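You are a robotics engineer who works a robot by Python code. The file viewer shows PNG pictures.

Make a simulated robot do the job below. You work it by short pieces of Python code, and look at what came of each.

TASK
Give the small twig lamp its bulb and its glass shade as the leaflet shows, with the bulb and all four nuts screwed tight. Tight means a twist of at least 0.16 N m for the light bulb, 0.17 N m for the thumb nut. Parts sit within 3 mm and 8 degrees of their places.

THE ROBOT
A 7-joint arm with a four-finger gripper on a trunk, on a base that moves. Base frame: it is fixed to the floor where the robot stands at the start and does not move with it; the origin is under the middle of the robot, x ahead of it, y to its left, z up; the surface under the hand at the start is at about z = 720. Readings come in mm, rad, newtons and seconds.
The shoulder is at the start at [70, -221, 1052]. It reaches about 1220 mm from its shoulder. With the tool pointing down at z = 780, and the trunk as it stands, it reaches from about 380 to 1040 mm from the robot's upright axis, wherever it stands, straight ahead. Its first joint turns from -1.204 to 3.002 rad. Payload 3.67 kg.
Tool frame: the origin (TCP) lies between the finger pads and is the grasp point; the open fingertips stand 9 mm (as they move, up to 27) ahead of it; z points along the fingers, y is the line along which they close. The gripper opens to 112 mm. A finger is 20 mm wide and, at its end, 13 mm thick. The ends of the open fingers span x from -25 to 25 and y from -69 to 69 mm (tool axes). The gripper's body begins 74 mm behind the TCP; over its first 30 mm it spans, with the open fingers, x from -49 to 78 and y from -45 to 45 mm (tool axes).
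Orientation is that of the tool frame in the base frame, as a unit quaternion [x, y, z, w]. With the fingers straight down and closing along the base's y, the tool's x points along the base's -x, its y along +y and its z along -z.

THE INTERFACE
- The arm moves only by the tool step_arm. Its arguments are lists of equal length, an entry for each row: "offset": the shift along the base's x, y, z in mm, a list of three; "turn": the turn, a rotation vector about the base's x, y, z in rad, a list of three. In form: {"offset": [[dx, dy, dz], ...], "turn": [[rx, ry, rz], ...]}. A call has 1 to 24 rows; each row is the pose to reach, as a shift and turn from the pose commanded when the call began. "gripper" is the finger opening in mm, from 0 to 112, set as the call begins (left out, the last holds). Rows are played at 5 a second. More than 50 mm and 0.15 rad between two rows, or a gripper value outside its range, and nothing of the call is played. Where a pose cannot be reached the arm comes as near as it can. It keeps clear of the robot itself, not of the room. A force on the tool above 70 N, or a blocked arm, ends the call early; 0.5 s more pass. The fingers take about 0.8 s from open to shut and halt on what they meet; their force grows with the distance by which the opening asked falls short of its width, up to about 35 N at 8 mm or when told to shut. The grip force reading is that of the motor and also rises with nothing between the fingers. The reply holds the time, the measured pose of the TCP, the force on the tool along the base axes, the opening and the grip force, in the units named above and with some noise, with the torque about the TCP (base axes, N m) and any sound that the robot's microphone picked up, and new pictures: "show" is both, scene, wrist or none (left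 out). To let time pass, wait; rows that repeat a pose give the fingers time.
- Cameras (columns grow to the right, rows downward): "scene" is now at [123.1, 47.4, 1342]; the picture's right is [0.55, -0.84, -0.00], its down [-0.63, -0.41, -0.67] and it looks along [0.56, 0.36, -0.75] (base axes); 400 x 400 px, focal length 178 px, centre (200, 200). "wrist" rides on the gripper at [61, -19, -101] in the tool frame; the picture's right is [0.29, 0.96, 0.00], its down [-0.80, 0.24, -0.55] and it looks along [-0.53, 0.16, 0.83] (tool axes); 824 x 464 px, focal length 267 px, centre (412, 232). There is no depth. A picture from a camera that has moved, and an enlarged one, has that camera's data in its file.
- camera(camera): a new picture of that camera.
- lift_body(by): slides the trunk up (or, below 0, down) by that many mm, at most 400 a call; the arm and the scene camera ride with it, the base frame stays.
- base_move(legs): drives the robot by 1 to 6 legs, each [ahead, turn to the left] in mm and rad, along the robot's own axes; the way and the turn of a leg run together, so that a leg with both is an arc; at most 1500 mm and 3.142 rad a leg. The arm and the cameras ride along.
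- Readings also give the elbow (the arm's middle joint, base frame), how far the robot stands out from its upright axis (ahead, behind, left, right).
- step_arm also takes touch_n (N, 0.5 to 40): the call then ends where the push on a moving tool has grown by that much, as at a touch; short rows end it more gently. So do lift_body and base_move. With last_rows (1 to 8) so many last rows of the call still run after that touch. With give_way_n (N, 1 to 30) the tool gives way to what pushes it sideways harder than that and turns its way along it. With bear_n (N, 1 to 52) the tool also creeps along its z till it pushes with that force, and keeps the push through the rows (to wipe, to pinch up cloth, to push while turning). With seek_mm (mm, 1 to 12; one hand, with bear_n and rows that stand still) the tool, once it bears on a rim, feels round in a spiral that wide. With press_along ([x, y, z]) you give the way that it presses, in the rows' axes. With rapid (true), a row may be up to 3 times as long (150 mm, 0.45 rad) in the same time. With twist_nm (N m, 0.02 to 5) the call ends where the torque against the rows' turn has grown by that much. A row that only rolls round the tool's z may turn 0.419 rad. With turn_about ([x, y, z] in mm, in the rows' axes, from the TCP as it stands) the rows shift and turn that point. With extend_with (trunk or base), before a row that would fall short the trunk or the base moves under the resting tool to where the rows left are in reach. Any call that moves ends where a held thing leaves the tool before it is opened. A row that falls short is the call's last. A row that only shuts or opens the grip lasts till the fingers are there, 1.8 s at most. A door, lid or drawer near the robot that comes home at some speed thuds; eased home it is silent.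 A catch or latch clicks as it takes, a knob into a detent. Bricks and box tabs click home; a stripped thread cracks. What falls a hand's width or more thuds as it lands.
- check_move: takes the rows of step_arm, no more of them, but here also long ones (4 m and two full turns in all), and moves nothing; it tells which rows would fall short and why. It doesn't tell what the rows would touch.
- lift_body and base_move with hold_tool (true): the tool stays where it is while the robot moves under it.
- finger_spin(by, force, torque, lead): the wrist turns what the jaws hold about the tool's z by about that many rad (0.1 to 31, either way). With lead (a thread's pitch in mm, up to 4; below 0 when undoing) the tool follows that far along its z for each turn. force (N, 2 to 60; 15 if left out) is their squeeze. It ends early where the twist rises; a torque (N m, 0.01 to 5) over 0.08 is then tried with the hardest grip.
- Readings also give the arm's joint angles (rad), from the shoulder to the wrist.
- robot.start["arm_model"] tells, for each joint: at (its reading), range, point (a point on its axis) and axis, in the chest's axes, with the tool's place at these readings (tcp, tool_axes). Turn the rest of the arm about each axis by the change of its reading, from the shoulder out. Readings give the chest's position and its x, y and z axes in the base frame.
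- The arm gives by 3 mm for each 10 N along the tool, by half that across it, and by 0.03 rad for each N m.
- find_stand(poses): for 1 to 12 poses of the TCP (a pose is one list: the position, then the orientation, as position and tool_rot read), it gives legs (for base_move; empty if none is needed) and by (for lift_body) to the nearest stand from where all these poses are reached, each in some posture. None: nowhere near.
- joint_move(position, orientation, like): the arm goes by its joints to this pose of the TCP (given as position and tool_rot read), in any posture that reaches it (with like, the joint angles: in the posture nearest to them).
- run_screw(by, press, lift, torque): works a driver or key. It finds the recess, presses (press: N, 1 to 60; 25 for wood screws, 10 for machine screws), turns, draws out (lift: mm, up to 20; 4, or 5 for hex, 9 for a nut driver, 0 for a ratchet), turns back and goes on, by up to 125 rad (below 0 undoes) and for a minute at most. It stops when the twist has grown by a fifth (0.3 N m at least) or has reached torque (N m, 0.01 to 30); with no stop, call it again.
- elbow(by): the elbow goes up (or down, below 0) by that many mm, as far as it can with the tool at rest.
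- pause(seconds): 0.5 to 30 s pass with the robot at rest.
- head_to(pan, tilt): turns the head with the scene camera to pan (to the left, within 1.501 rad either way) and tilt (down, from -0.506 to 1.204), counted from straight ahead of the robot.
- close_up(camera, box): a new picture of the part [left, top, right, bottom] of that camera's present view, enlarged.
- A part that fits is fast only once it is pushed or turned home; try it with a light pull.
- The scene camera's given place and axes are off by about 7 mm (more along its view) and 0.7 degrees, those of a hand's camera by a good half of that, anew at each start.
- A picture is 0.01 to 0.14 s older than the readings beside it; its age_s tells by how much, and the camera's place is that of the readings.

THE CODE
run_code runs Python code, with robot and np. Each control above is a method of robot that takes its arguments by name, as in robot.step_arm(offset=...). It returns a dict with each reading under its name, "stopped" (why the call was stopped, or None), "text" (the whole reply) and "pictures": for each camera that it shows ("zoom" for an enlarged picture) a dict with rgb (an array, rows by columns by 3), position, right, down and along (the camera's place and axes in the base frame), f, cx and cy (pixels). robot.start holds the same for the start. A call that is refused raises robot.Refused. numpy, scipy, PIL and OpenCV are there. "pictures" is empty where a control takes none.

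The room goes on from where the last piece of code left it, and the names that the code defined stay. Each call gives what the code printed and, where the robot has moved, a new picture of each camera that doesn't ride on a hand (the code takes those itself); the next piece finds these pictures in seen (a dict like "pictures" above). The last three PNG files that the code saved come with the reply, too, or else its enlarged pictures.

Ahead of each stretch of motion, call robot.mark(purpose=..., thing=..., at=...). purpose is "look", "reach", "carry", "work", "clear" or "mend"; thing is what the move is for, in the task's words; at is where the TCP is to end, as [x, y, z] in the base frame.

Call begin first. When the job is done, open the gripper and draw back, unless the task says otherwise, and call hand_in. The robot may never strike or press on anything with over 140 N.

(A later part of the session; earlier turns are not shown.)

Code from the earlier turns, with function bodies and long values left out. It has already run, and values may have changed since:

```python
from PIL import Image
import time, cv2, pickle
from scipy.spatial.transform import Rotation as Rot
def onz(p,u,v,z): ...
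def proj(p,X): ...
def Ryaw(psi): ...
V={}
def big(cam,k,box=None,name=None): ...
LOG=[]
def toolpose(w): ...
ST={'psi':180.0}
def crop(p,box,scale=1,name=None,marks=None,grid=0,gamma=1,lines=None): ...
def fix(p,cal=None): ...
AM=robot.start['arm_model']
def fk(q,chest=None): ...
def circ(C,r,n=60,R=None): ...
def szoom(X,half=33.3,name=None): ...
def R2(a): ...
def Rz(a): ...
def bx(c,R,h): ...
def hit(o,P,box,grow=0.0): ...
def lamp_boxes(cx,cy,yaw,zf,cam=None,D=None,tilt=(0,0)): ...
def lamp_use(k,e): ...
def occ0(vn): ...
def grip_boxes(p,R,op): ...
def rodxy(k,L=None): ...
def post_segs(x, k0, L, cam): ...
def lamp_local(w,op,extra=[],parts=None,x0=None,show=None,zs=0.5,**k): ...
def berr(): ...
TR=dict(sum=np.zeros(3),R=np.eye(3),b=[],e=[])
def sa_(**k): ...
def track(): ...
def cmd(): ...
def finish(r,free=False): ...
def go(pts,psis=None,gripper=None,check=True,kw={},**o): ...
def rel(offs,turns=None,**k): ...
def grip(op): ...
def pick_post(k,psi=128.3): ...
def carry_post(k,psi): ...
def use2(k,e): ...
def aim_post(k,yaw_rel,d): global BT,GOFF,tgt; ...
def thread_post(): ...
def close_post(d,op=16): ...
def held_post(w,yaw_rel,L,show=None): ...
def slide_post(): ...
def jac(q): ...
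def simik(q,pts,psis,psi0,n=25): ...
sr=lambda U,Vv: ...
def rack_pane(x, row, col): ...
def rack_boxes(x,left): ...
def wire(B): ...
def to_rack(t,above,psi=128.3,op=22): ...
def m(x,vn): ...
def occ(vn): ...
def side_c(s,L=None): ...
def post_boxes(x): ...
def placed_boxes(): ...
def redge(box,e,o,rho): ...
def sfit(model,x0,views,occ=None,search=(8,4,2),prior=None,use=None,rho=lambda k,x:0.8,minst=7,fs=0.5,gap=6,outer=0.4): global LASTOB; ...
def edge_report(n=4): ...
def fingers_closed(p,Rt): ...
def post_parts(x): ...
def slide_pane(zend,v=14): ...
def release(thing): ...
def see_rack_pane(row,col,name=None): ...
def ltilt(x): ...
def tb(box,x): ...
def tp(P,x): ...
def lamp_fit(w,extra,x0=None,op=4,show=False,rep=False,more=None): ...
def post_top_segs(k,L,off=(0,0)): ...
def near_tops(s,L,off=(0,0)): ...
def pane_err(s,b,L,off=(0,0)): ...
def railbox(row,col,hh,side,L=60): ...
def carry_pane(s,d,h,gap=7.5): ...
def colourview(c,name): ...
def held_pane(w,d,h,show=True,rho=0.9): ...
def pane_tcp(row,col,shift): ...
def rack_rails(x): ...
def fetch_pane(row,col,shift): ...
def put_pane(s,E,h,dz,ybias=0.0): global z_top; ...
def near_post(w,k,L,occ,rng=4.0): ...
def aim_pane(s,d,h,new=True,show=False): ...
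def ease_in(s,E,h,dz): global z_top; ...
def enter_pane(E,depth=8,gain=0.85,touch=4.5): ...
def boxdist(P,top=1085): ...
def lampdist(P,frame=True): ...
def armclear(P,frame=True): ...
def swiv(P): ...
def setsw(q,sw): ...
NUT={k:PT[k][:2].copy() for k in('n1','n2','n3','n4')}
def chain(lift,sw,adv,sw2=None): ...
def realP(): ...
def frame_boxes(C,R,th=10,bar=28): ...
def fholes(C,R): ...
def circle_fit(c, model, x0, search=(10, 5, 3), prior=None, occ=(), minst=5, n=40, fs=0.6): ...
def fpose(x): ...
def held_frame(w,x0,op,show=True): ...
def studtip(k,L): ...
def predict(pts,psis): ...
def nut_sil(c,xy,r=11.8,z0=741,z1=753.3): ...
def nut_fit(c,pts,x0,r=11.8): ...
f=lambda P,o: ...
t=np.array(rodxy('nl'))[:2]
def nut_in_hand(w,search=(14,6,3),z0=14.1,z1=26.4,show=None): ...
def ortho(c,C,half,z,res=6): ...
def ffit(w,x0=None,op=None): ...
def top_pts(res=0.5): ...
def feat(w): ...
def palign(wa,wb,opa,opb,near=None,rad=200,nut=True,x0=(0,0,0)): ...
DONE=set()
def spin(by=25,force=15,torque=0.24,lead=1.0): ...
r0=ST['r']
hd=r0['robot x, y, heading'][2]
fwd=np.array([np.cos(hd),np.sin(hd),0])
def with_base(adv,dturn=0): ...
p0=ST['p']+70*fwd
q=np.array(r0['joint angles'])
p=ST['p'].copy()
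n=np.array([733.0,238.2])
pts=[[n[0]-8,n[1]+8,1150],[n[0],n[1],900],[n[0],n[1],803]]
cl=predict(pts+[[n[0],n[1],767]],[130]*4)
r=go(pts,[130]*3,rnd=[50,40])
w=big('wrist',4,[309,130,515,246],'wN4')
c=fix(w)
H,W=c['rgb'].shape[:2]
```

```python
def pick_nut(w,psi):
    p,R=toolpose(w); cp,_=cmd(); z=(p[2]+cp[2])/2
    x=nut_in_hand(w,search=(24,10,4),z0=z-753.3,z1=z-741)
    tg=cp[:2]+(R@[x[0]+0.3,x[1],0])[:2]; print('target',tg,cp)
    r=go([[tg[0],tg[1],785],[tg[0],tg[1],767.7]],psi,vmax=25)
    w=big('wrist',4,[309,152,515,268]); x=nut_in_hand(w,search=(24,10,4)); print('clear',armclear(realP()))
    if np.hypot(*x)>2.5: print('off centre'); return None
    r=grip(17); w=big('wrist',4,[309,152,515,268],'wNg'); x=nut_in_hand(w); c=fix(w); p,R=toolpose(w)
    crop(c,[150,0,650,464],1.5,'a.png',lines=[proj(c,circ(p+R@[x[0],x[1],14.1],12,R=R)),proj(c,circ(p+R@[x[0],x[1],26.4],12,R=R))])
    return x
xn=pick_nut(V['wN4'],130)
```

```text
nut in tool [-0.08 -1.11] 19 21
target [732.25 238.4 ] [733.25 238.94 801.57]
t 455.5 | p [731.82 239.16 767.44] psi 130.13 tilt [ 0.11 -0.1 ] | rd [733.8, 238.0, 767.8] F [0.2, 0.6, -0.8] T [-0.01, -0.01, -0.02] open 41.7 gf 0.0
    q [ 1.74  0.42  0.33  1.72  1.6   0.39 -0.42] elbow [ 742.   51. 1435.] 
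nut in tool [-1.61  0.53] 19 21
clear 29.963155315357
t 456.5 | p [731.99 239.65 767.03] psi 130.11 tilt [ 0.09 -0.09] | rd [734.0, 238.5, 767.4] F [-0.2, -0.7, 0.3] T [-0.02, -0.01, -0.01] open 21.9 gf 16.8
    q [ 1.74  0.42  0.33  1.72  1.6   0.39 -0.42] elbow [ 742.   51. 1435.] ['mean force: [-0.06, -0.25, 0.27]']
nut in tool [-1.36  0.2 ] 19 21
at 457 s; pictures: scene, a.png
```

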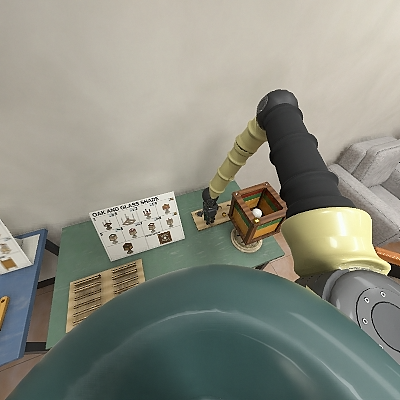

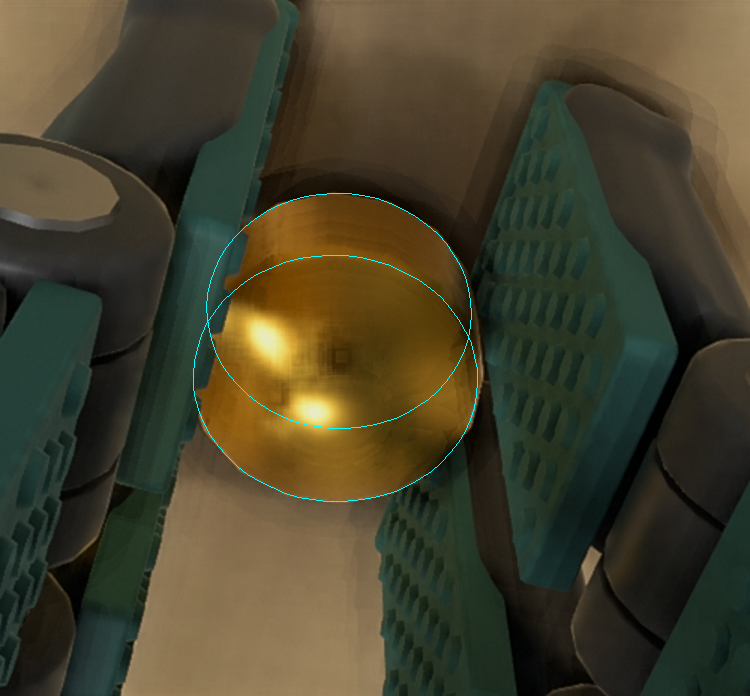

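```python
def carry_nut(k,via,psi,rnd):
    t=np.array(rodxy(k))[:2]; tg=t-(Ryaw(psi)@[xn[0],xn[1],0])[:2]
    pts=[list(v) for v in via]+[[tg[0],tg[1],1160],[tg[0],tg[1],1141]]
    ps0=ST['psi']; psis=[ps0]*(len(via)-1)+[ps0+(psi-ps0)*0.5,psi,psi]
    cl=predict(pts,psis); assert cl>12
    robot.mark(purpose='carry',thing='thumb nut',at=[float(t[0]),float(t[1]),1102])
    r=go(pts,psis,rnd=rnd)
    return t
def find_tip(w,t):
    c=fix(w); u,v=proj(c,np.r_[t,1079]); g=cv2.GaussianBlur(w['rgb'].astype(np.float32).min(2),(0,0),1.0)
    k=c['f']/((np.r_[t,1079]-c['position'])@c['along']); best=None
    # the flat end of the stud: a round, even, bright face of 4 mm
    th=np.linspace(0,2*np.pi,32,endpoint=False); from scipy.ndimage import map_coordinates as mc
    def sc(xy):
        def ring(r): Q=proj(c,np.stack([xy[0]+r*np.cos(th),xy[1]+r*np.sin(th),1079+0*th],1))-0.5; return mc(g,[Q[:,1],Q[:,0]],order=1,mode='nearest')
        a,b=ring(1.75),ring(2.3); return np.mean(np.minimum(np.abs(a-b),40))-a.std()*0.5
    G=[(sc(t+[a,b]),a,b) for a in np.arange(-6,6.01,0.25) for b in np.arange(-6,6.01,0.25)]; _,a,b=max(G)
    G=[(sc(t+[a+i,b+j]),a+i,b+j) for i in np.arange(-0.3,0.31,0.05) for j in np.arange(-0.3,0.31,0.05)]; s_,a,b=max(G)
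    S=np.r_[t+[a,b],1079]; u,v=proj(c,S); print('tip',S,'score %.1f'%s_)
    crop(c,[u-100,v-100,u+100,v+100],3,'a.png',lines=[proj(c,circ(S,2.0)),proj(c,circ(S-[0,0,11.5],3))],gamma=0.8); return S
print(find_tip(V['wS1b'],t))
t=carry_nut('fl',[[732,239,900],[730,228,1160]],130,[30,60,15])
w=big('wrist',6,[340,140,477,217],'wS2b'); S1=find_tip(w,t)
wa=big('wrist',3,[275,0,549,464],'wS2d'); xn=nut_in_hand(big('wrist',4,[309,152,515,268]))
c=fix(wa); H,W=c['rgb'].shape[:2]; crop(c,[0,0,W,H],0.7,'b.png')
p,R=toolpose(w); print('stud - nut',S1-(p+R@[xn[0],xn[1],33.7]),cmd()[0],p)
```

```text
tip [ 585.71   10.51 1079.  ] score 35.8
[ 585.71   10.51 1079.  ]
predicted q [ 2.6   0.83  0.2   2.24  1.86  0.85 -0.75] sw 46 clear 34 q6min 0.40 q1max 2.63
t 459.6 | p [ 708.07  113.64 1140.87] psi 130.22 tilt [-0.01 -0.15] | rd [710.6, 114.0, 1142.0] F [0.1, 0.3, -0.8] T [-0.01, 0.01, 0.04] open 21.9 gf 16.7
    q [ 2.59  0.83  0.19  2.24  1.86  0.85 -0.76] elbow [ 651. -252. 1676.] 
tip [ 707.46  112.64 1079.  ] score 38.5
nut in tool [-1.38  0.23] 19 21
stud - nut [ -1.66  -0.   -28.17] [ 707.76  113.49 1140.97] [ 708.07  113.64 1140.87]
at 460 s; pictures: scene, a.png, b.png
```

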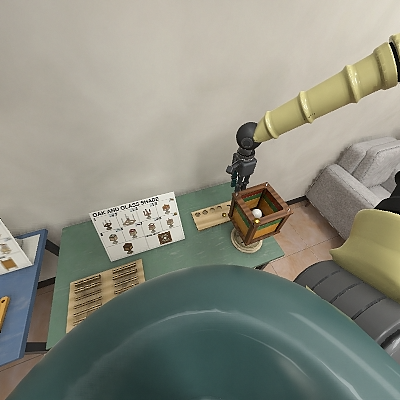

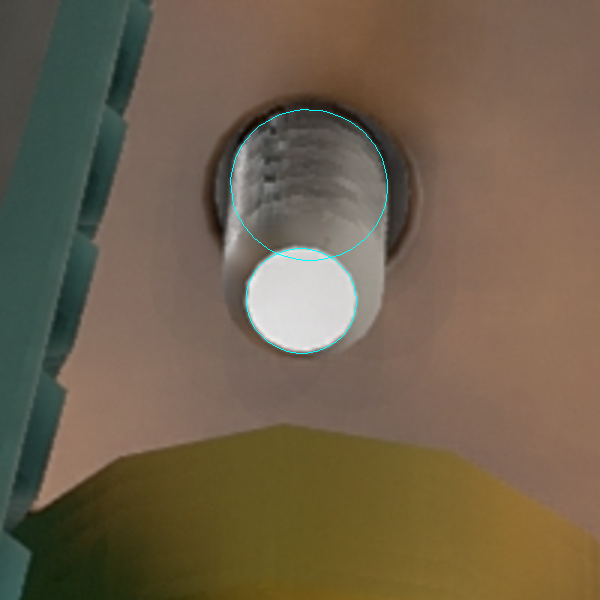

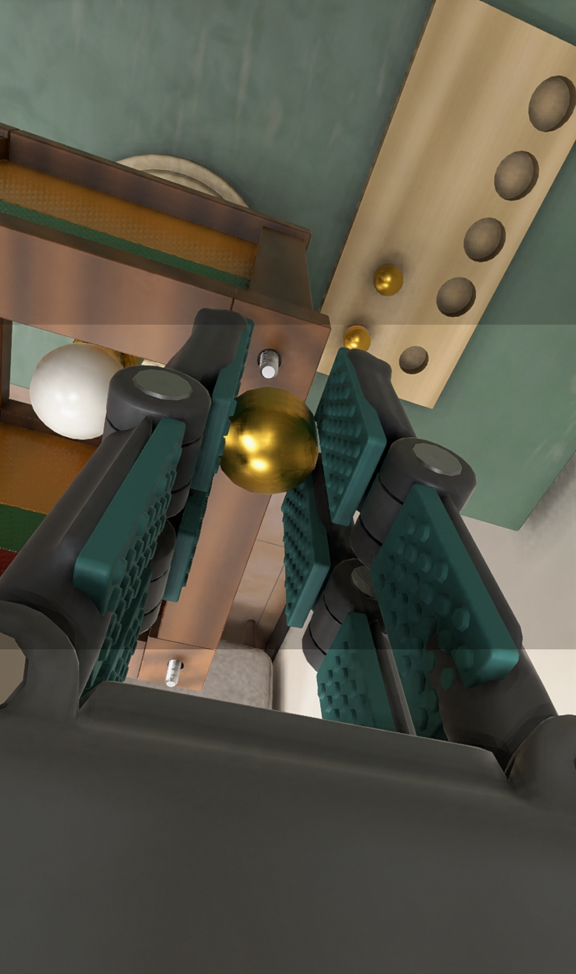

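```python
def lower_nut(S1,w,xn):
    p,R=toolpose(w); d=S1-(p+R@[xn[0],xn[1],33.7]); h=-d[2]
    zs=[4,9,14,19,h-5,h-2.5,h,h+2.5,h+5,h+7,h+8.5,h+10,h+11.5,h+13]; zs=sorted(zs)
    r=rel([[d[0]*min(1,z/14),d[1]*min(1,z/14),-z] for z in zs],touch_n=2.5)
    return r
r=lower_nut(S1,w,xn)
wc=big('wrist',3,[275,0,549,464],'wS2f'); d=palign(wa,wc,22,22); xn=nut_in_hand(big('wrist',4,[309,152,515,268]))
p,R=toolpose(wc); Nn=p+R@[xn[0],xn[1],33.7]; print('stud tip - nut bottom',S1+d-Nn)
c=fix(wc); H,W=c['rgb'].shape[:2]; crop(c,[0,0,W,H],0.7,'b.png')
```

```text
t 462.0 | p [ 707.24  113.81 1110.24] psi 130.02 tilt [ 0.16 -0.17] | rd [708.2, 114.0, 1110.8] F [-0.3, 0.4, -0.7] T [-0.01, 0.0, 0.0] open 21.9 gf 16.8
    q [ 2.52  0.82  0.19  2.23  1.8   0.8  -0.72] elbow [ 665. -233. 1663.] ["stopped in row 10: the force on the tool changed by as much as was asked; the commanded pose now lies on the row's line, as far along as the tool got"]
align [-0.22  0.    4.44] n 1450 corr 0.93
nut in tool [-1.34  0.25] 19 21
stud tip - nut bottom [-1.16 -0.2   6.9 ]
at 462 s; pictures: scene, b.png
```

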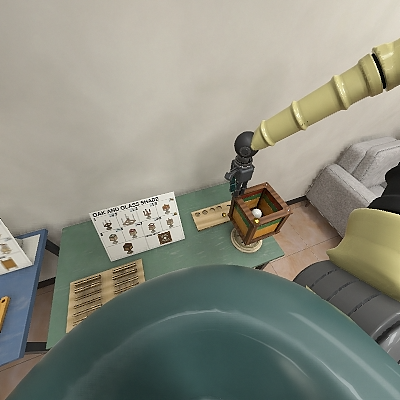

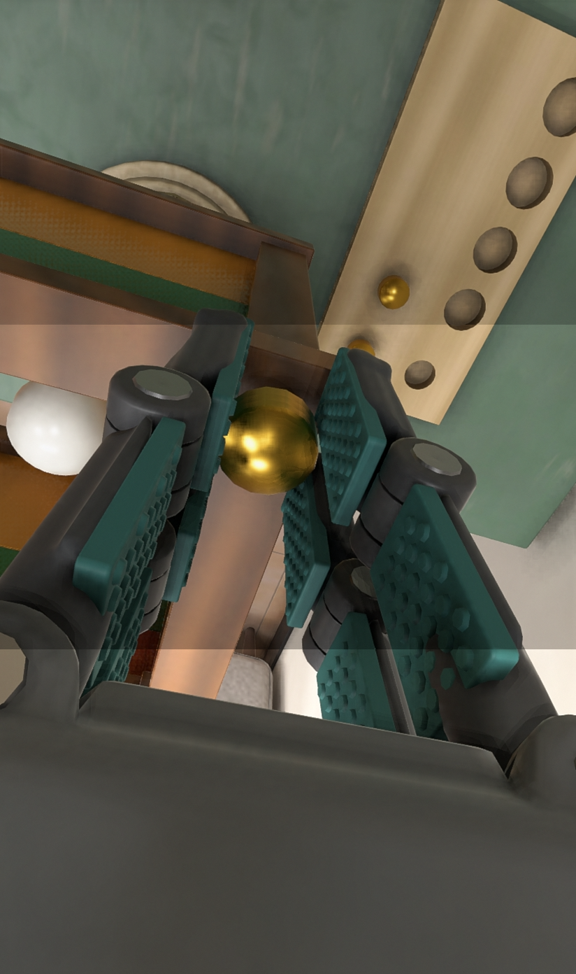

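```python
def omix(wa,wb,d,C,half=45,z=1067.3,name='a.png'):
    A,_=ortho(fix(wa),C,half,z); cb=dict(fix(wb)); cb['position']=cb['position']-d; B,_=ortho(cb,C,half,z)
    Image.fromarray(np.concatenate([A,B],1)).save(name)
omix(wa,wc,np.zeros(3),t,50)
# direct fit of the frame's top edges and seams, relative to the stud
def edge_offsets(w,L=None):
    c=fix(w); p,R=toolpose(w); Rl=Rz(39.8); C=np.array([698.15,-0.15,1067.3]); out={}
    g=cv2.GaussianBlur(w['rgb'].astype(np.float32),(0,0),1.0); H,W=g.shape[:2]
    occ=grip_boxes(p,R,ST['r']['opening'])+[bx(p+R@[0,0,22],R,[13,13,13])]
    for ax in (0,1):
        for v in (-96,-66,66,96):
            for s0 in np.arange(-96,96,16):
                ss=np.linspace(s0+2,s0+14,10); o=np.arange(-3.5,3.51,0.05)
                P=np.zeros((len(ss),len(o),3)); P[...,ax]=v+o[None]; P[...,1-ax]=ss[:,None]; P=P@Rl.T+C
                if ((P.reshape(-1,3)-c['position'])@c['along']).min()<30: continue
                Q=proj(c,P.reshape(-1,3)).reshape(len(ss),len(o),2)-0.5
                if Q.min()<3 or Q[...,0].max()>W-4 or Q[...,1].max()>H-4: continue
                if any(hit(c['position'],P[:,len(o)//2],b,0.0).any() for b in occ): continue
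                pr=cv2.remap(g,Q[...,0].astype(np.float32),Q[...,1].astype(np.float32),cv2.INTER_CUBIC).mean(0)
                gr=np.linalg.norm(pr[6:]-pr[:-6],axis=1); j=gr.argmax(); out[(ax,v,int(s0))]=(round(float(o[3:-3][j]),2),round(float(gr[j])))
    return out
ea,eb=edge_offsets(wa),edge_offsets(wc)
for k in sorted(set(ea)|set(eb)): print(k,ea.get(k),eb.get(k))
print((S1-[698.15,-0.15,1079])@Rz(39.8), (Nn-[698.15,-0.15,1079])@Rz(39.8))
```

```text
(0, 96, -48) (-0.65, 20) None
(0, 96, -32) (-0.35, 27) None
(0, 96, -16) (-0.35, 32) (-0.1, 15)
(0, 96, 0) (-0.35, 32) (0.4, 37)
(0, 96, 16) None (0.4, 43)
(0, 96, 80) (-0.5, 63) None
(1, 66, 0) (2.25, 30) None
(1, 96, 0) (-0.1, 39) None
(1, 96, 16) (-0.15, 38) (-1.55, 38)
(1, 96, 32) (-0.0, 41) (-1.55, 39)
(1, 96, 48) (-0.05, 31) None
(1, 96, 64) (-0.05, 24) None
(1, 96, 80) (-0.05, 22) None
[79.35 80.7   0.  ] [80.19 80.25 -2.46]
at 462 s; pictures: a.png
```

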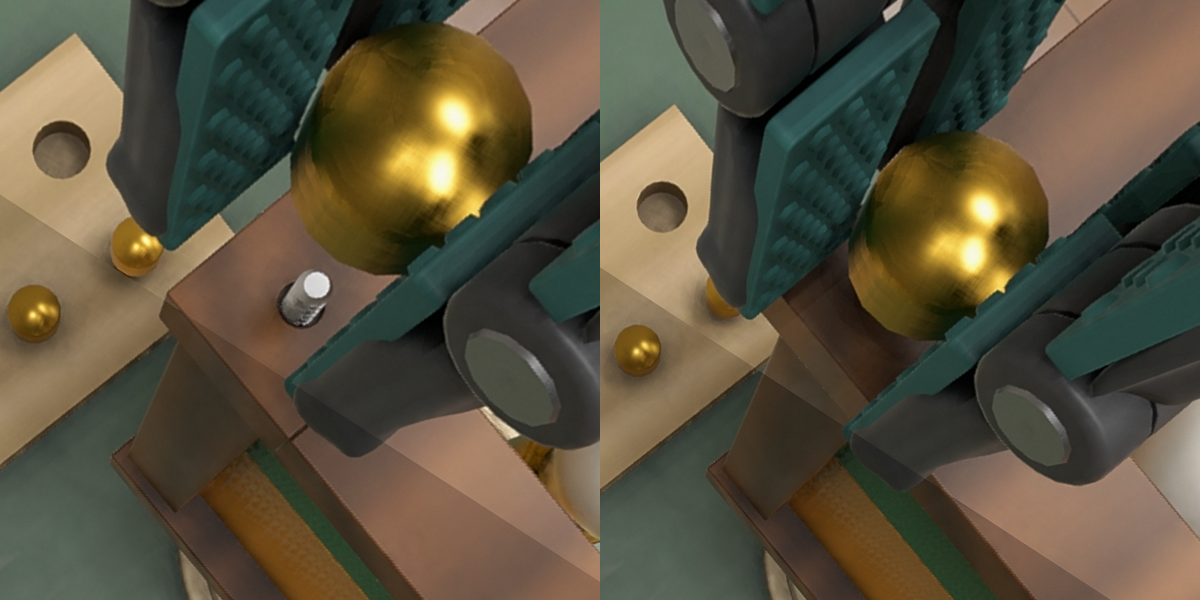

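```python
d=Rz(39.8)@[-0.1,-1.15,0]
r=rel([[d[0],d[1],0.3]]+[[d[0],d[1],-z] for z in (1,2.5,4,5.5,7,8.5,10,11.5)],touch_n=3)
wc=big('wrist',3,[275,0,549,464],'wS2g'); eb=edge_offsets(wc); xn=nut_in_hand(big('wrist',4,[309,152,515,268]))
p,R=toolpose(wc); Nn=p+R@[xn[0],xn[1],33.7]; print(eb,(Nn-[698.15,-0.15,1079])@Rz(39.8))
c=fix(wc); H,W=c['rgb'].shape[:2]; crop(c,[0,0,W,H],0.7,'b.png')
```

```text
t 464.2 | p [ 708.7   113.09 1102.02] psi 130.08 tilt [ 0.11 -0.05] | rd [709.3, 112.6, 1102.4] F [0.8, 2.4, -1.9] T [0.04, 0.01, 0.01] open 21.9 gf 17.1
    q [ 2.51  0.82  0.19  2.23  1.78  0.78 -0.71] elbow [ 670. -230. 1660.] ["stopped in row 8: the force on the tool changed by as much as was asked; the commanded pose now lies on the row's line, as far along as the tool got"]
nut in tool [-1.2   0.21] 18 21
{(0, 96, 0): (0.75, 35), (0, 96, 16): (0.75, 48), (1, 96, 16): (-1.35, 41), (1, 96, 32): (-1.3, 44)} [ 80.83  78.99 -10.68]
at 464 s; pictures: scene, b.png
```

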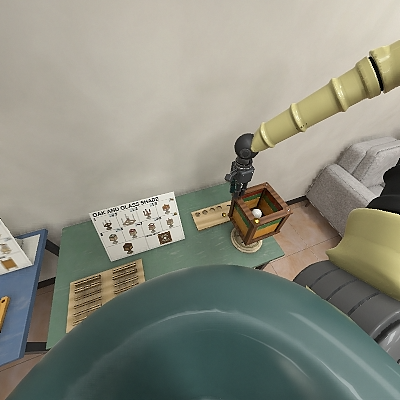

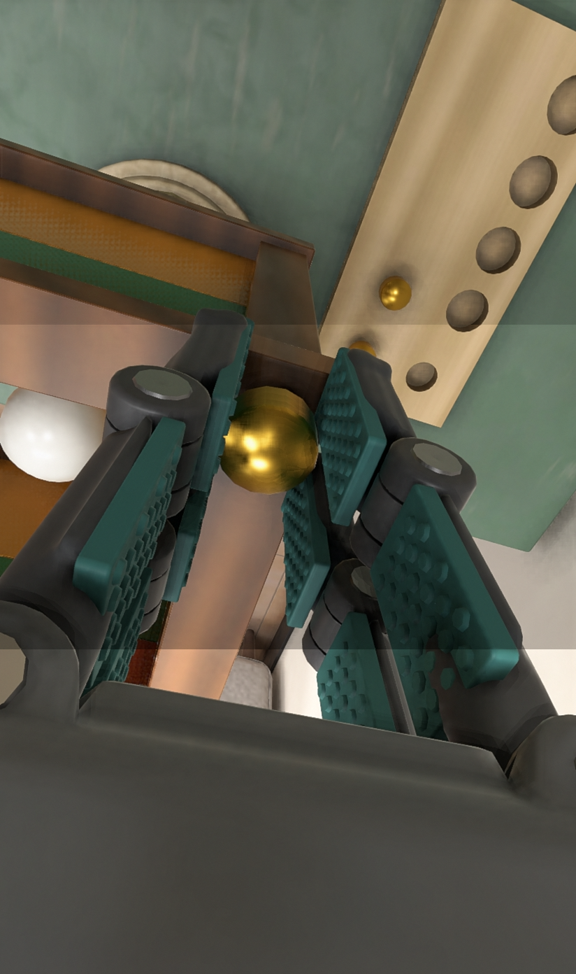

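```python
robot.mark(purpose='work',thing='thumb nut',at=[708.5,113,1099.5])
r=rel([[0,0,0]]*3,bear_n=3)
r=spin()
w=big('wrist',3,[275,0,549,464],'wS2h'); c=fix(w); H,W=c['rgb'].shape[:2]
crop(c,[0,0,W,H],0.7,'a.png',gamma=0.8); print(swiv(realP()))
```

```text
t 464.9 | p [ 708.66  113.08 1101.95] psi 130.08 tilt [ 0.14 -0.05] | rd [709.3, 112.6, 1102.4] F [1.2, 2.1, 3.5] T [-0.02, -0.04, -0.01] open 21.9 gf 16.7
    q [ 2.51  0.82  0.19  2.23  1.78  0.78 -0.71] elbow [ 670. -230. 1660.] ['mean force: [1.93, 2.23, 2.25]']
t 526.9 | p [ 710.13  111.59 1097.41] psi -29.98 tilt [-0.38  0.44] | rd [709.9, 112.4, 1097.3] F [0.1, -0.3, 0.5] T [-0.01, -0.02, 0.02] open 33.0 gf 0.0
    q [2.53 0.67 0.08 2.22 1.91 0.62 2.  ] elbow [ 653. -175. 1699.] ['mean force: [-0.28, 0.07, 0.16]', 'fingers rolled: 19.059', 'strokes: 8', 'stopped: the twist at the wrist rose to the torque asked for']
, tilt: [-0.351, 0.899]
fingers rolled: 19.059
strokes: 8
stopped: the twist at the wrist rose to the torque asked for
33.96955141722061
at 527 s; pictures: scene, a.png
```

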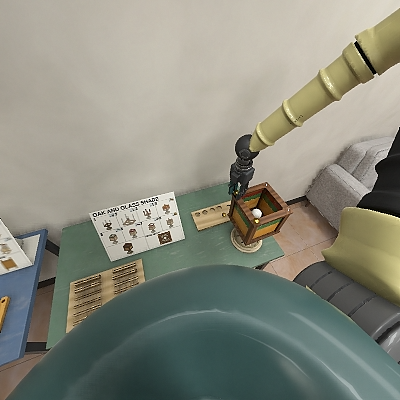

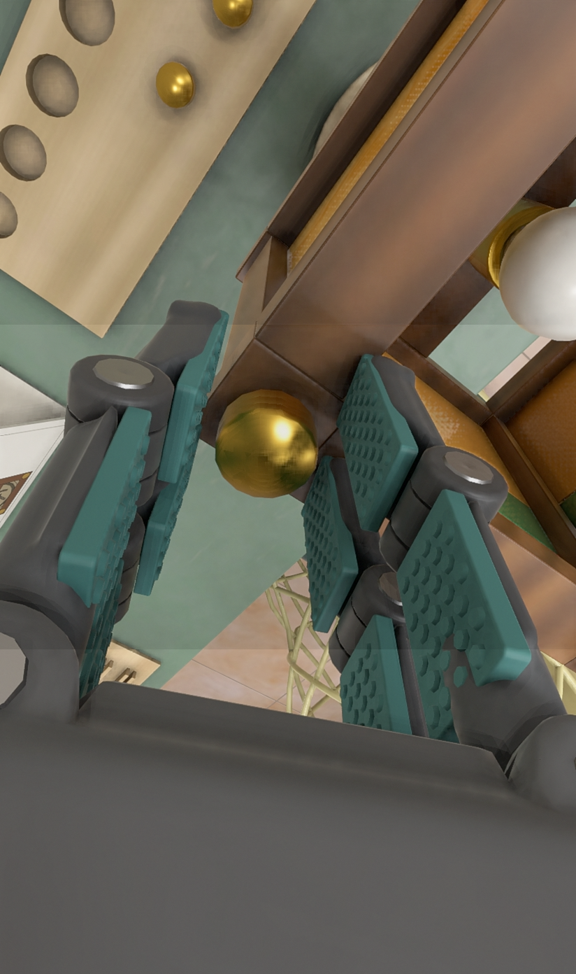

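```python
DONE.add('fl')
def handclear(p,psi,op=42):
    R=Ryaw(psi); P=[]
    for x in (-49,78):
        for y in (-45,45):
            for z in np.linspace(-165,-74,6): P.append([x,y,z])
    for a in np.linspace(0,1,8):
        for z in np.linspace(-165,-74,6):
            for x in (-49,78): P.append([x,-45+90*a,z])
            for y in (-45,45): P.append([-49+127*a,y,z])
    for dx in(-22,22):
        for dy in(-22,22):
            for dz in(-25,20): P.append([75+dx,-23+dy,-115+dz])
    return lampdist(np.array(p)+np.array(P,float)@R.T).min()
q0=np.array(ST['r']['joint angles']); p0=ST['p']
for nk in ('n4','n3'):
    for psn in (-30,0,20,40,70,100):
        n=NUT[nk]; o=simik(q0,[np.r_[p0[:2],1150],np.r_[n,1150],np.r_[n,767]],[-30,psn,psn],ST['psi'],10)
        print(nk,psn,'arm %.0f'%min(armclear(P) for _,P in o),'hand %.0f'%min(handclear(np.r_[n,z],psn) for z in range(767,1150,30)),o[-1][0],'sw %.0f %.0f'%(swiv(o[19][1]),swiv(o[-1][1])))
```

```text
n4 -30 arm 9 hand 21 [1.77 0.61 0.22 1.64 1.86 0.34 1.89] sw 41 23
n4 0 arm 6 hand 14 [1.75 0.66 0.29 1.64 1.77 0.4  1.41] sw 46 27
n4 20 arm 4 hand 19 [1.74 0.69 0.33 1.64 1.73 0.44 1.07] sw 49 30
n4 40 arm 2 hand 31 [1.72 0.72 0.36 1.64 1.7  0.47 0.74] sw 51 32
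n4 70 arm -1 hand 15 [1.71 0.75 0.41 1.64 1.66 0.5  0.22] sw 54 35
n4 100 arm -3 hand 17 [ 1.69  0.77  0.44  1.64  1.63  0.53 -0.3 ] sw 57 37
n3 -30 arm 20 hand 27 [1.77 0.5  0.21 1.67 1.84 0.31 2.03] sw 39 21
n3 0 arm 16 hand 20 [1.75 0.56 0.29 1.67 1.73 0.38 1.56] sw 44 26
n3 20 arm 14 hand 25 [1.73 0.6  0.33 1.67 1.68 0.42 1.22] sw 47 29
n3 40 arm 12 hand 37 [1.72 0.63 0.37 1.67 1.65 0.46 0.88] sw 49 32
n3 70 arm 9 hand 22 [1.7  0.67 0.42 1.67 1.61 0.5  0.36] sw 53 35
n3 100 arm 7 hand 23 [ 1.68  0.7   0.46  1.67  1.58  0.53 -0.16] sw 55 38
at 527 s; pictures: none, as the robot has not moved
```

```python
def plan_hover(n,psn,sw,z=1150):
    q0=np.array(ST['r']['joint angles']); pm=fk(q0)[0][-1]; off=pm-ST['p']
    q=simik(q0,[np.r_[ST['p'][:2],max(z,ST['p'][2])]+off],[ST['psi']],ST['psi'],6)[-1][0]
    q1=setsw(simik(q,[np.r_[n,z]+off],[psn],ST['psi'],12)[-1][0],sw)
    T=np.array([fk(q+(q1-q)*s)[0][-1] for s in np.linspace(0,1,11)])
    o=simik(q1,[np.r_[n,767]],[psn],psn,12)
    print('q',q,'->',q1,'zmin %.0f'%T[:,2].min(),'descent clear %.0f'%min(armclear(P) for _,P in o),o[-1][0],'model offset',off); return q1
n=np.array([833.2,113.4])
for sw in (5,12,20): q1=plan_hover(n,40,sw)
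q1=plan_hover(n,40,12)
p=ST['p'].copy()
robot.mark(purpose='clear',thing='thumb nut',at=[float(p[0]),float(p[1]),1150])
r=go([[p[0],p[1],1150]],-30,gripper=42)
robot.mark(purpose='reach',thing='thumb nut',at=[float(n[0]),float(n[1]),767.5])
r=robot.joint_move(position=[float(n[0]),float(n[1]),1150.],orientation=[float(v) for v in Rot.from_matrix(Ryaw(40)).as_quat()],like=[float(v) for v in q1])
LOG.append(r); TR['b']=[]; TR['e']=[]; ST['psi']=40; finish(r); print(r['stopped'],r['chest position'],swiv(realP()))
predict([[n[0],n[1],767]],[40])
w=big('wrist',3,[275,0,549,309],'wN5'); c=fix(w); H,W=c['rgb'].shape[:2]
crop(c,[0,0,W,H],1,'a.png',grid=50,lines=[proj(c,circ(np.r_[NUT[k],z],12)) for k in('n3','n4') for z in (753.3,741)])
```

```text
q [2.64 0.69 0.09 2.24 1.99 0.71 1.94] -> [ 2.51  0.28 -0.22  1.96  2.96  0.52 -0.22] zmin 1136 descent clear 21 [ 1.79  0.35 -0.05  1.64  2.97  0.14 -0.21] model offset [-0.69  0.67 -0.88]
q [2.64 0.69 0.09 2.24 1.99 0.71 1.94] -> [ 2.53  0.37 -0.15  1.96  2.73  0.55 -0.02] zmin 1140 descent clear 20 [ 1.79  0.39 -0.02  1.64  2.71  0.15  0.02] model offset [-0.69  0.67 -0.88]
q [2.64 0.69 0.09 2.24 1.99 0.71 1.94] -> [ 2.55  0.48 -0.08  1.96  2.5   0.61  0.17] zmin 1144 descent clear 18 [1.79 0.43 0.02 1.64 2.44 0.18 0.25] model offset [-0.69  0.67 -0.88]
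q [2.64 0.69 0.09 2.24 1.99 0.71 1.94] -> [ 2.53  0.37 -0.15  1.96  2.73  0.55 -0.02] zmin 1140 descent clear 20 [ 1.79  0.39 -0.02  1.64  2.71  0.15  0.02] model offset [-0.69  0.67 -0.88]
t 527.8 | p [ 710.42  111.18 1150.28] psi -29.90 tilt [-0.27  0.03] | rd [711.5, 111.5, 1151.3] F [-0.4, 0.3, 0.0] T [0.0, 0.02, -0.02] open 41.9 gf 0.1
    q [2.64 0.7  0.09 2.23 2.   0.72 1.94] elbow [ 629. -204. 1721.] 
t 531.1 | p [ 833.56  113.83 1148.96] psi 40.00 tilt [-0.02  0.05] | rd [834.5, 113.7, 1149.9] F [-0.6, 0.0, 1.6] T [0.0, 0.01, 0.04] open 41.9 gf 0.1
    q [ 2.54  0.41 -0.13  1.96  2.66  0.56  0.05] elbow [ 613.  -66. 1764.] 
None [55.1, 42.9, 1388.2] 14.531667339551117
predicted q [ 1.79  0.4  -0.01  1.64  2.62  0.16  0.1 ] sw 5 clear 20 q6min 0.16 q1max 2.45
at 531 s; pictures: scene, a.png
```

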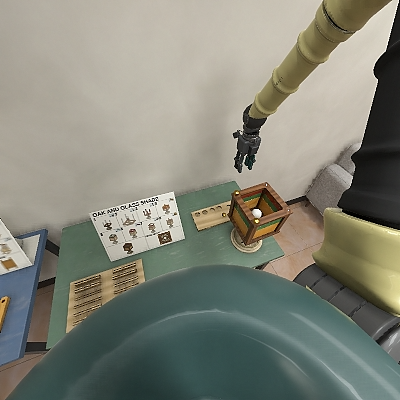

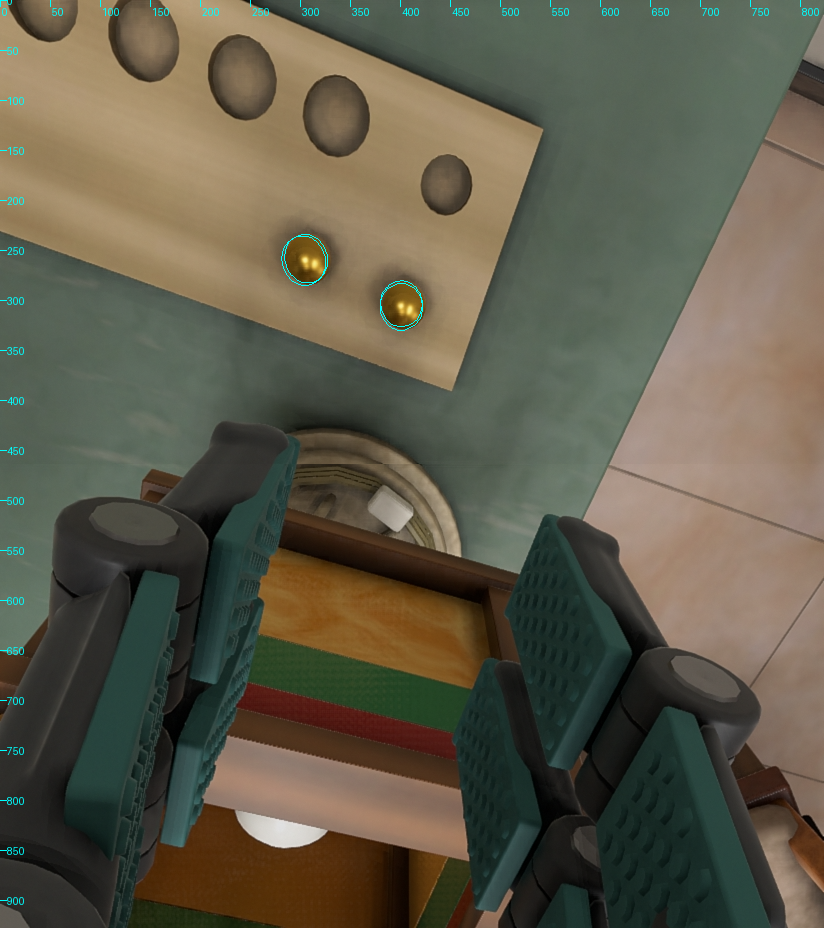

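```python
r=go([[n[0],n[1],825]],40)
print('clear',armclear(realP()),swiv(realP())); predict([[n[0],n[1],767]],[40])
w=big('wrist',4,[309,105,515,221],'wN6'); c=fix(w); H,W=c['rgb'].shape[:2]
crop(c,[0,0,W,H],1.2,'a.png',grid=50,lines=[proj(c,circ(np.r_[n,753.3],12)),proj(c,circ(np.r_[n,741],12))])
s=szoom(np.r_[800,90,1000],33,'sX'); crop(s,[0,0,400,400],2,'b.png')
```

```text
t 533.3 | p [832.08 114.23 825.24] psi 39.93 tilt [-0.03 -0.14] | rd [831.7, 112.7, 826.0] F [1.2, -0.4, -0.2] T [-0.02, 0.04, -0.02] open 41.9 gf 0.1
    q [1.91 0.45 0.01 1.72 2.36 0.22 0.32] elbow [ 743.   19. 1513.] 
clear 28.69293712059701 9.937275469730821
predicted q [1.79 0.44 0.04 1.63 2.36 0.19 0.32] sw 9 clear 18 q6min 0.19 q1max 1.89
at 533 s; pictures: scene, a.png, b.png
```

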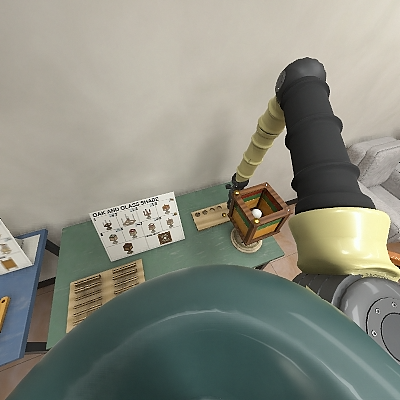

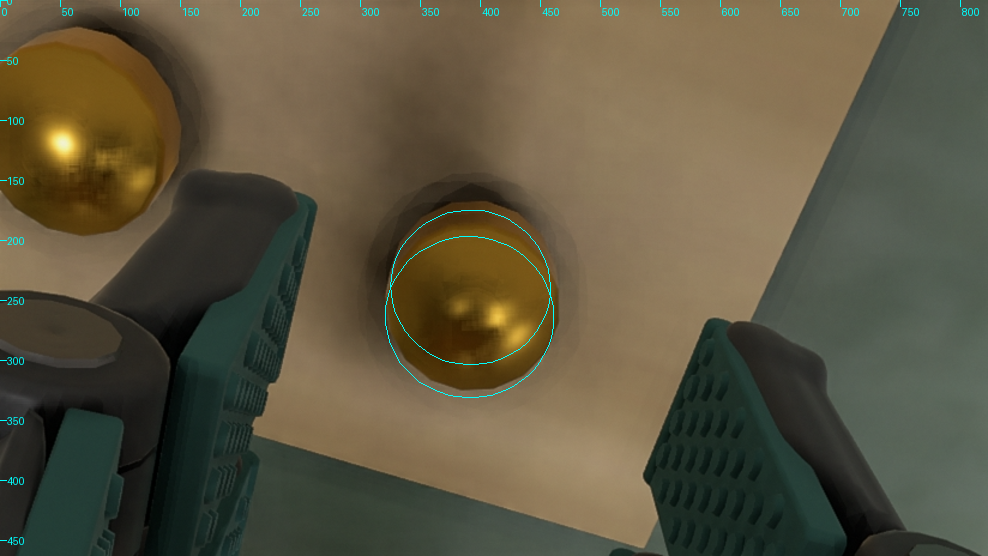

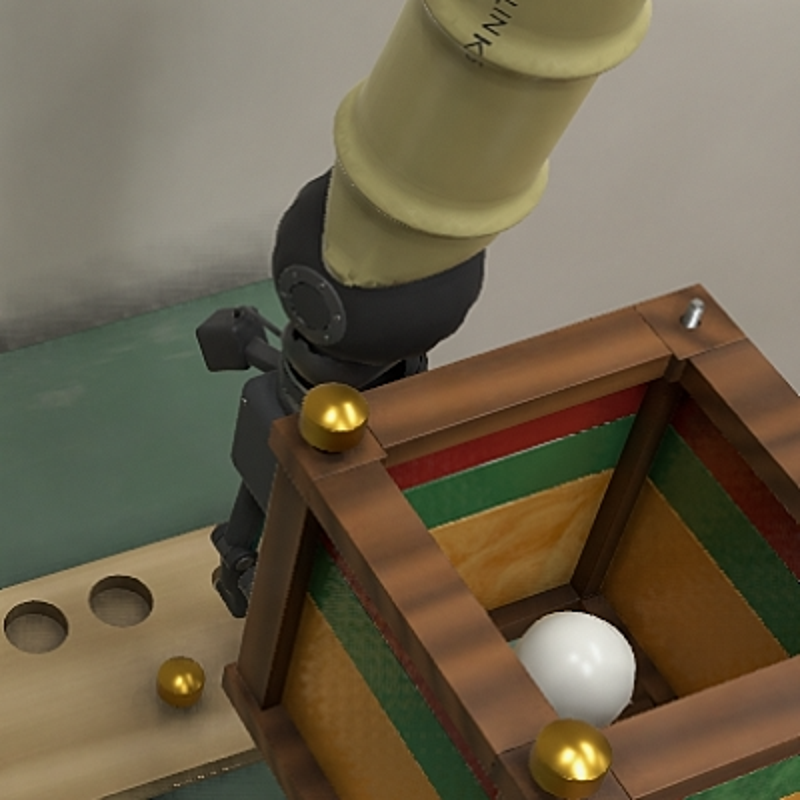

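```python
xn=pick_nut(V['wN6'],40)
```

```text
nut in tool [1.82 1.44] 19 21
target [835.19 114.07] [832.64 113.82 825.12]
t 534.5 | p [834.42 112.85 768.14] psi 39.84 tilt [-0.02 -0.05] | rd [835.8, 113.4, 769.2] F [0.0, -0.4, 0.2] T [-0.01, 0.0, 0.02] open 41.9 gf 0.0
    q [1.79 0.44 0.04 1.63 2.38 0.19 0.3 ] elbow [ 752.   30. 1459.] 
nut in tool [0.21 0.02] 19 21
clear 19.159638665627078
t 535.5 | p [835.48 112.06 768.12] psi 39.89 tilt [-0.01 -0.03] | rd [834.4, 113.4, 768.6] F [0.3, -0.5, -0.7] T [0.0, 0.01, -0.01] open 21.8 gf 16.9
    q [1.79 0.44 0.04 1.63 2.38 0.19 0.3 ] elbow [ 752.   28. 1458.] ['mean force: [0.16, 0.22, 0.22]']
nut in tool [-0.46  0.15] 19 20
at 536 s; pictures: scene, a.png
```

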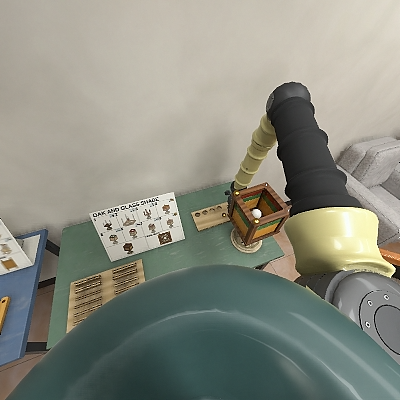

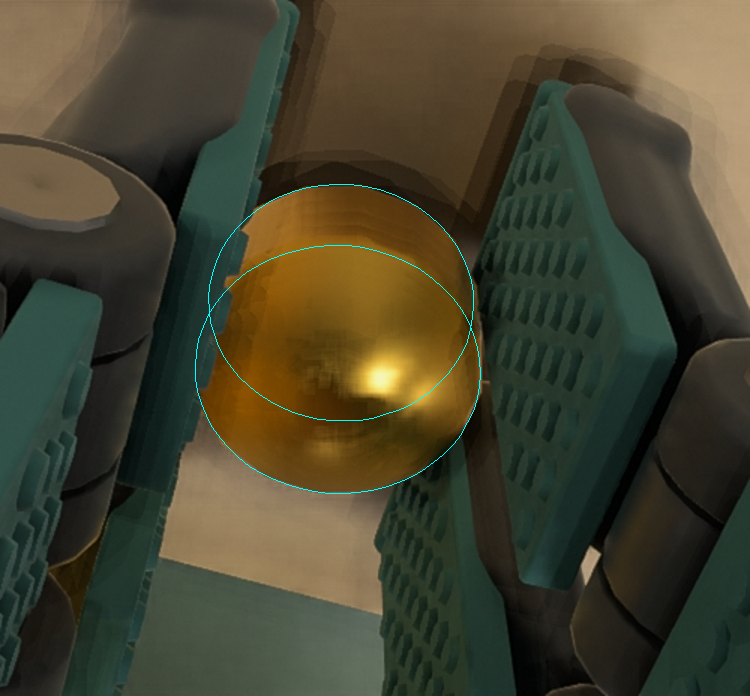

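```python
t=carry_nut('fr',[[835,113,950],[836,112,1160]],40,[30,55,15])
w=big('wrist',6,[340,140,477,217],'wS3b'); S1=find_tip(w,t)
wa=big('wrist',2,[0,0,824,464],'wS3d'); xn=nut_in_hand(big('wrist',4,[309,152,515,268]))
c=fix(wa); H,W=c['rgb'].shape[:2]; crop(c,[0,0,W,H],0.7,'b.png')
p,R=toolpose(w); print('stud - nut',S1-(p+R@[xn[0],xn[1],33.7]),cmd()[0],p)
```

```text
predicted q [ 2.7   0.61 -0.28  2.08  2.34  0.56  0.13] sw 23 clear 24 q6min 0.20 q1max 2.74
t 539.2 | p [ 811.72   -9.37 1141.02] psi 39.87 tilt [-0.15  0.06] | rd [811.3, -9.6, 1141.5] F [-0.6, 0.0, -0.4] T [0.0, 0.0, -0.04] open 21.8 gf 17.0
    q [ 2.7   0.62 -0.28  2.08  2.34  0.57  0.13] elbow [ 601. -199. 1755.] 
tip [ 811.19   -9.86 1079.  ] score 37.0
nut in tool [-0.51  0.12] 19 21
stud - nut [ -0.13  -0.1  -28.32] [ 811.14  -10.11 1141.  ] [ 811.72   -9.37 1141.02]
at 539 s; pictures: scene, a.png, b.png
```

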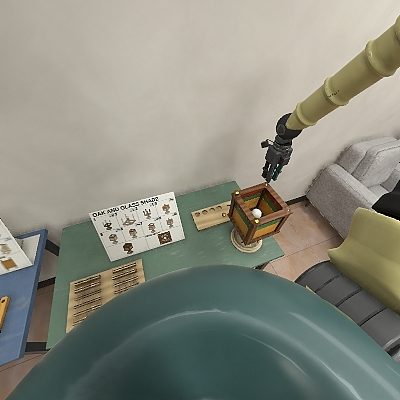

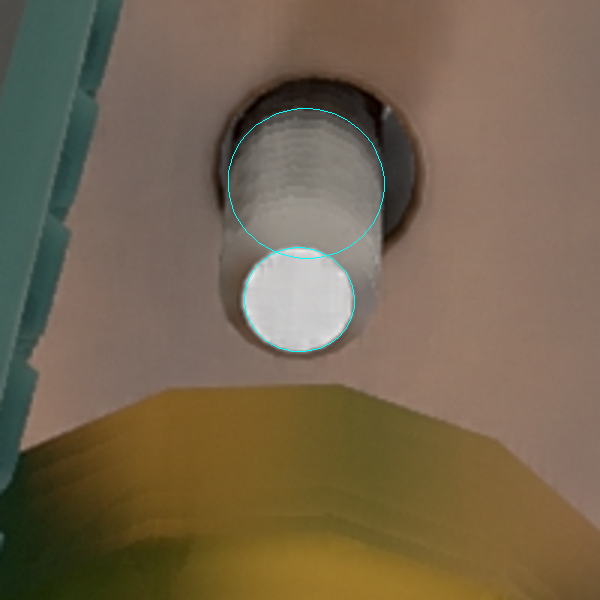

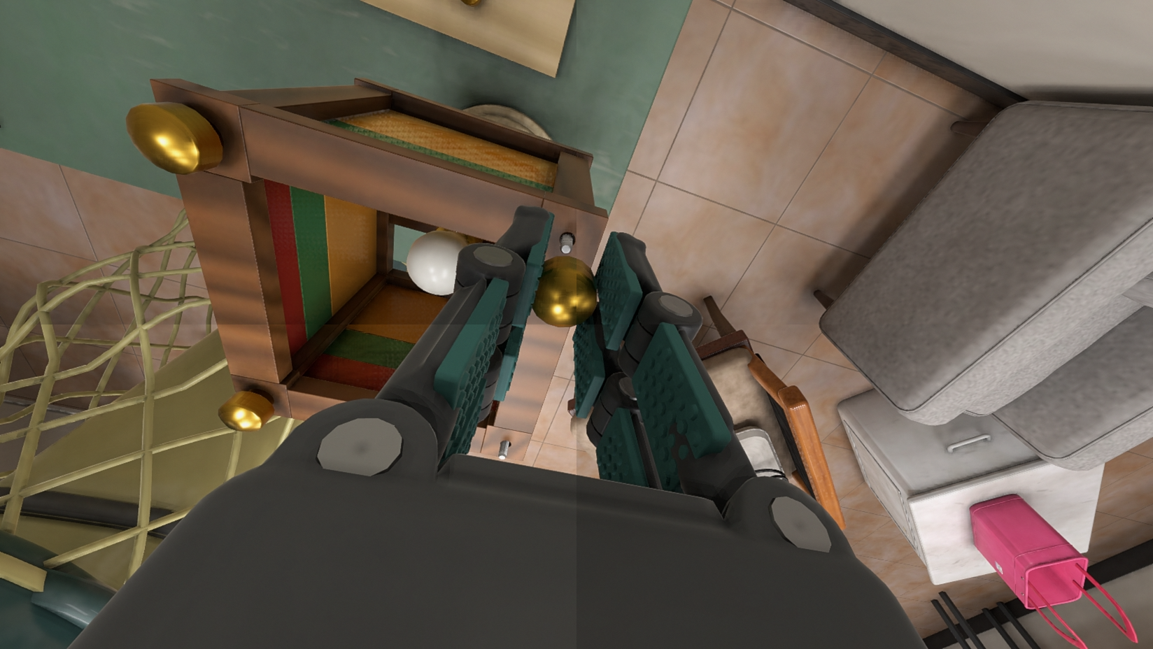

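```python
def ffit2(w,x0=None):
    c=fix(w); p,R=toolpose(w); op=ST['r']['opening']
    x0=np.array([698.15,-0.15,39.8,1067.3]) if x0 is None else x0
    occ=grip_boxes(p,R,op)+[bx(p+R@[0,0,22],R,[13,13,13]),bx(p+R@[0,0,-110],R,[52,48,40])]+[bx(np.r_[rodxy(k),1078],np.eye(3),[13,13,12]) for k in DONE]
    x=sfit(lambda x,vn:frame_boxes(np.r_[x[0],x[1],x[3]],Rz(x[2]),10,28),x0,{'w':c},occ=lambda vn:occ,search=(6,4,2),prior=lambda x:[(x[3]-1067.3)/1.5,(x[2]-39.8)/0.7],rho=lambda k,x:0.3)
    ob,rs=LASTOB; print('frame',x,[(o[1],len(o[3]),round(float(np.median(r_)),1)) for o,r_ in zip(ob,rs)]); return x
xa=ffit2(wa)
c=fix(w); u,v=proj(c,S1); dz=float(np.clip(xa[3]-1067.2,-1.5,1.5)); S2=onz(c,u,v,1079+dz); print(S1,S2)
r=lower_nut((S1+S2)/2,w,xn)
wc=big('wrist',2,[0,0,824,464],'wS3f'); d=palign(wa,wc,22,22); xn=nut_in_hand(big('wrist',4,[309,152,515,268]))
p,R=toolpose(wc); Nn=p+R@[xn[0],xn[1],33.7]; print('stud tip - nut bottom',S2+d-Nn)
c=fix(wc); H,W=c['rgb'].shape[:2]; crop(c,[0,0,W,H],0.7,'b.png')
```

```text
frame [ 699.77    0.7    40.   1067.3 ] [('barF', 7, 0.0), ('barF', 47, 0.0), ('barR', 5, 0.0), ('barR', 7, -0.0), ('barL', 4, -0.1)]
[ 811.19   -9.86 1079.  ] [ 811.21   -9.83 1079.1 ]
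t 542.3 | p [ 812.35  -10.39 1101.65] psi 39.91 tilt [0.13 0.06] | rd [812.1, -10.0, 1103.5] F [2.6, -0.8, -1.1] T [0.0, -0.03, 0.03] open 21.8 gf 16.9
    q [ 2.62  0.62 -0.27  2.07  2.32  0.5   0.16] elbow [ 626. -179. 1738.] ["stopped in row 13: the force on the tool changed by as much as was asked; the commanded pose now lies on the row's line, as far along as the tool got"]
align [ 0.73 -0.89 -2.34] n 12918 corr 0.65
nut in tool [-0.38  0.05] 19 21
stud tip - nut bottom [-0.23 -0.09  8.81]
at 542 s; pictures: scene, b.png
```

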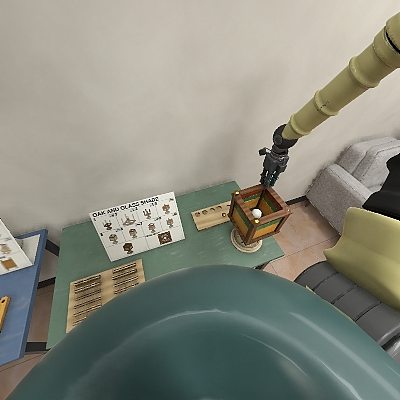

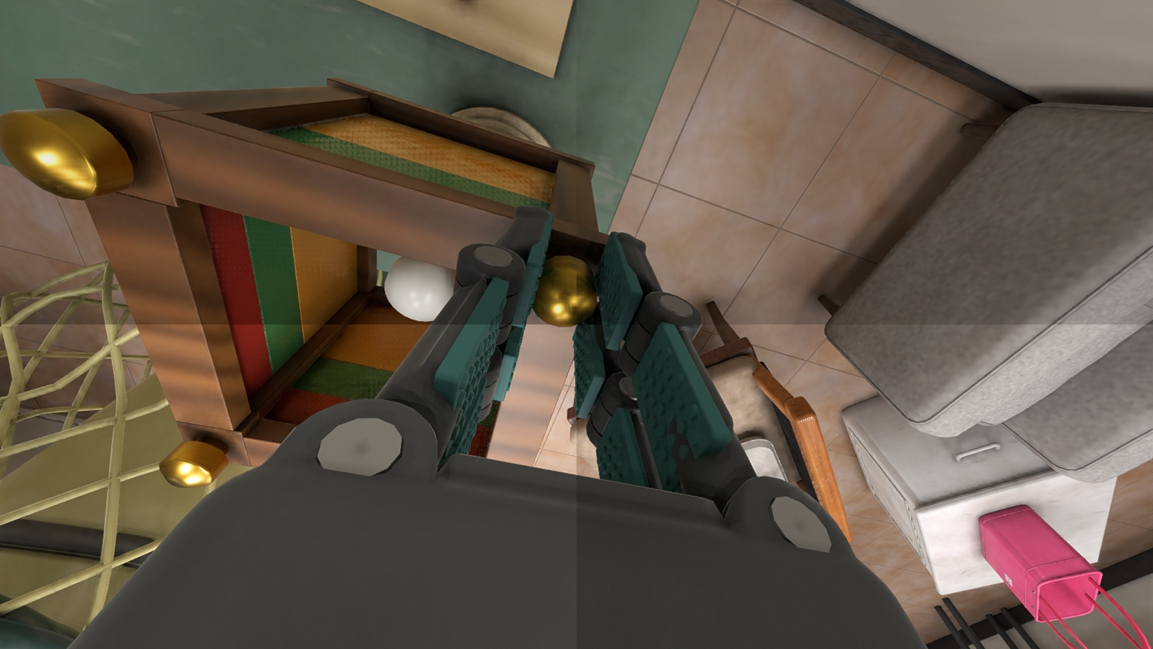

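```python
z1=robot.close_up(camera='wrist',box=[0,50,160,160])['pictures']['zoom']; crop(z1,[0,0,z1['rgb'].shape[1],z1['rgb'].shape[0]],1.2,'b.png',gamma=0.7)
z2=robot.close_up(camera='wrist',box=[90,290,227,367])['pictures']['zoom']; crop(z2,[0,0,z2['rgb'].shape[1],z2['rgb'].shape[0]],1.2,'c.png',gamma=0.7)
V['zFL']=z1; V['zNL']=z2
robot.mark(purpose='work',thing='thumb nut',at=[811.5,-10,1099.5])
r=rel([[0,0,0]]*3,bear_n=3)
r=spin()
w=big('wrist',2,[0,0,824,464],'wS3h'); c=fix(w); H,W=c['rgb'].shape[:2]
crop(c,[0,0,W,H],0.7,'a.png',gamma=0.8); print(swiv(realP()))
```

```text
t 543.1 | p [ 812.38  -10.34 1101.6 ] psi 39.90 tilt [0.1  0.03] | rd [812.2, -10.0, 1103.5] F [-0.8, -2.9, 4.6] T [-0.02, -0.02, 0.03] open 21.8 gf 17.5
    q [ 2.62  0.62 -0.27  2.07  2.32  0.5   0.15] elbow [ 626. -182. 1737.] ['mean force: [0.46, -1.92, 2.53]']
t 611.9 | p [ 812.9    -9.57 1100.24] psi 11.68 tilt [0.12 0.07] | rd [812.2, -9.3, 1100.6] F [0.5, -0.6, 0.5] T [-0.01, 0.0, 0.01] open 32.2 gf 0.1
    q [ 2.71  0.98 -0.08  2.07  1.86  0.84  0.97] elbow [ 637. -331. 1635.] ['mean force: [-0.25, -0.33, -0.26]', 'fingers rolled: 18.867', 'strokes: 9', 'stopped: the twist at the wrist rose to the torque asked for']
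, tilt: [-0.351, 0.899]
fingers rolled: 18.867
strokes: 9
stopped: the twist at the wrist rose to the torque asked for
46.34900745448374
at 612 s; pictures: scene, b.png, c.png, a.png
```

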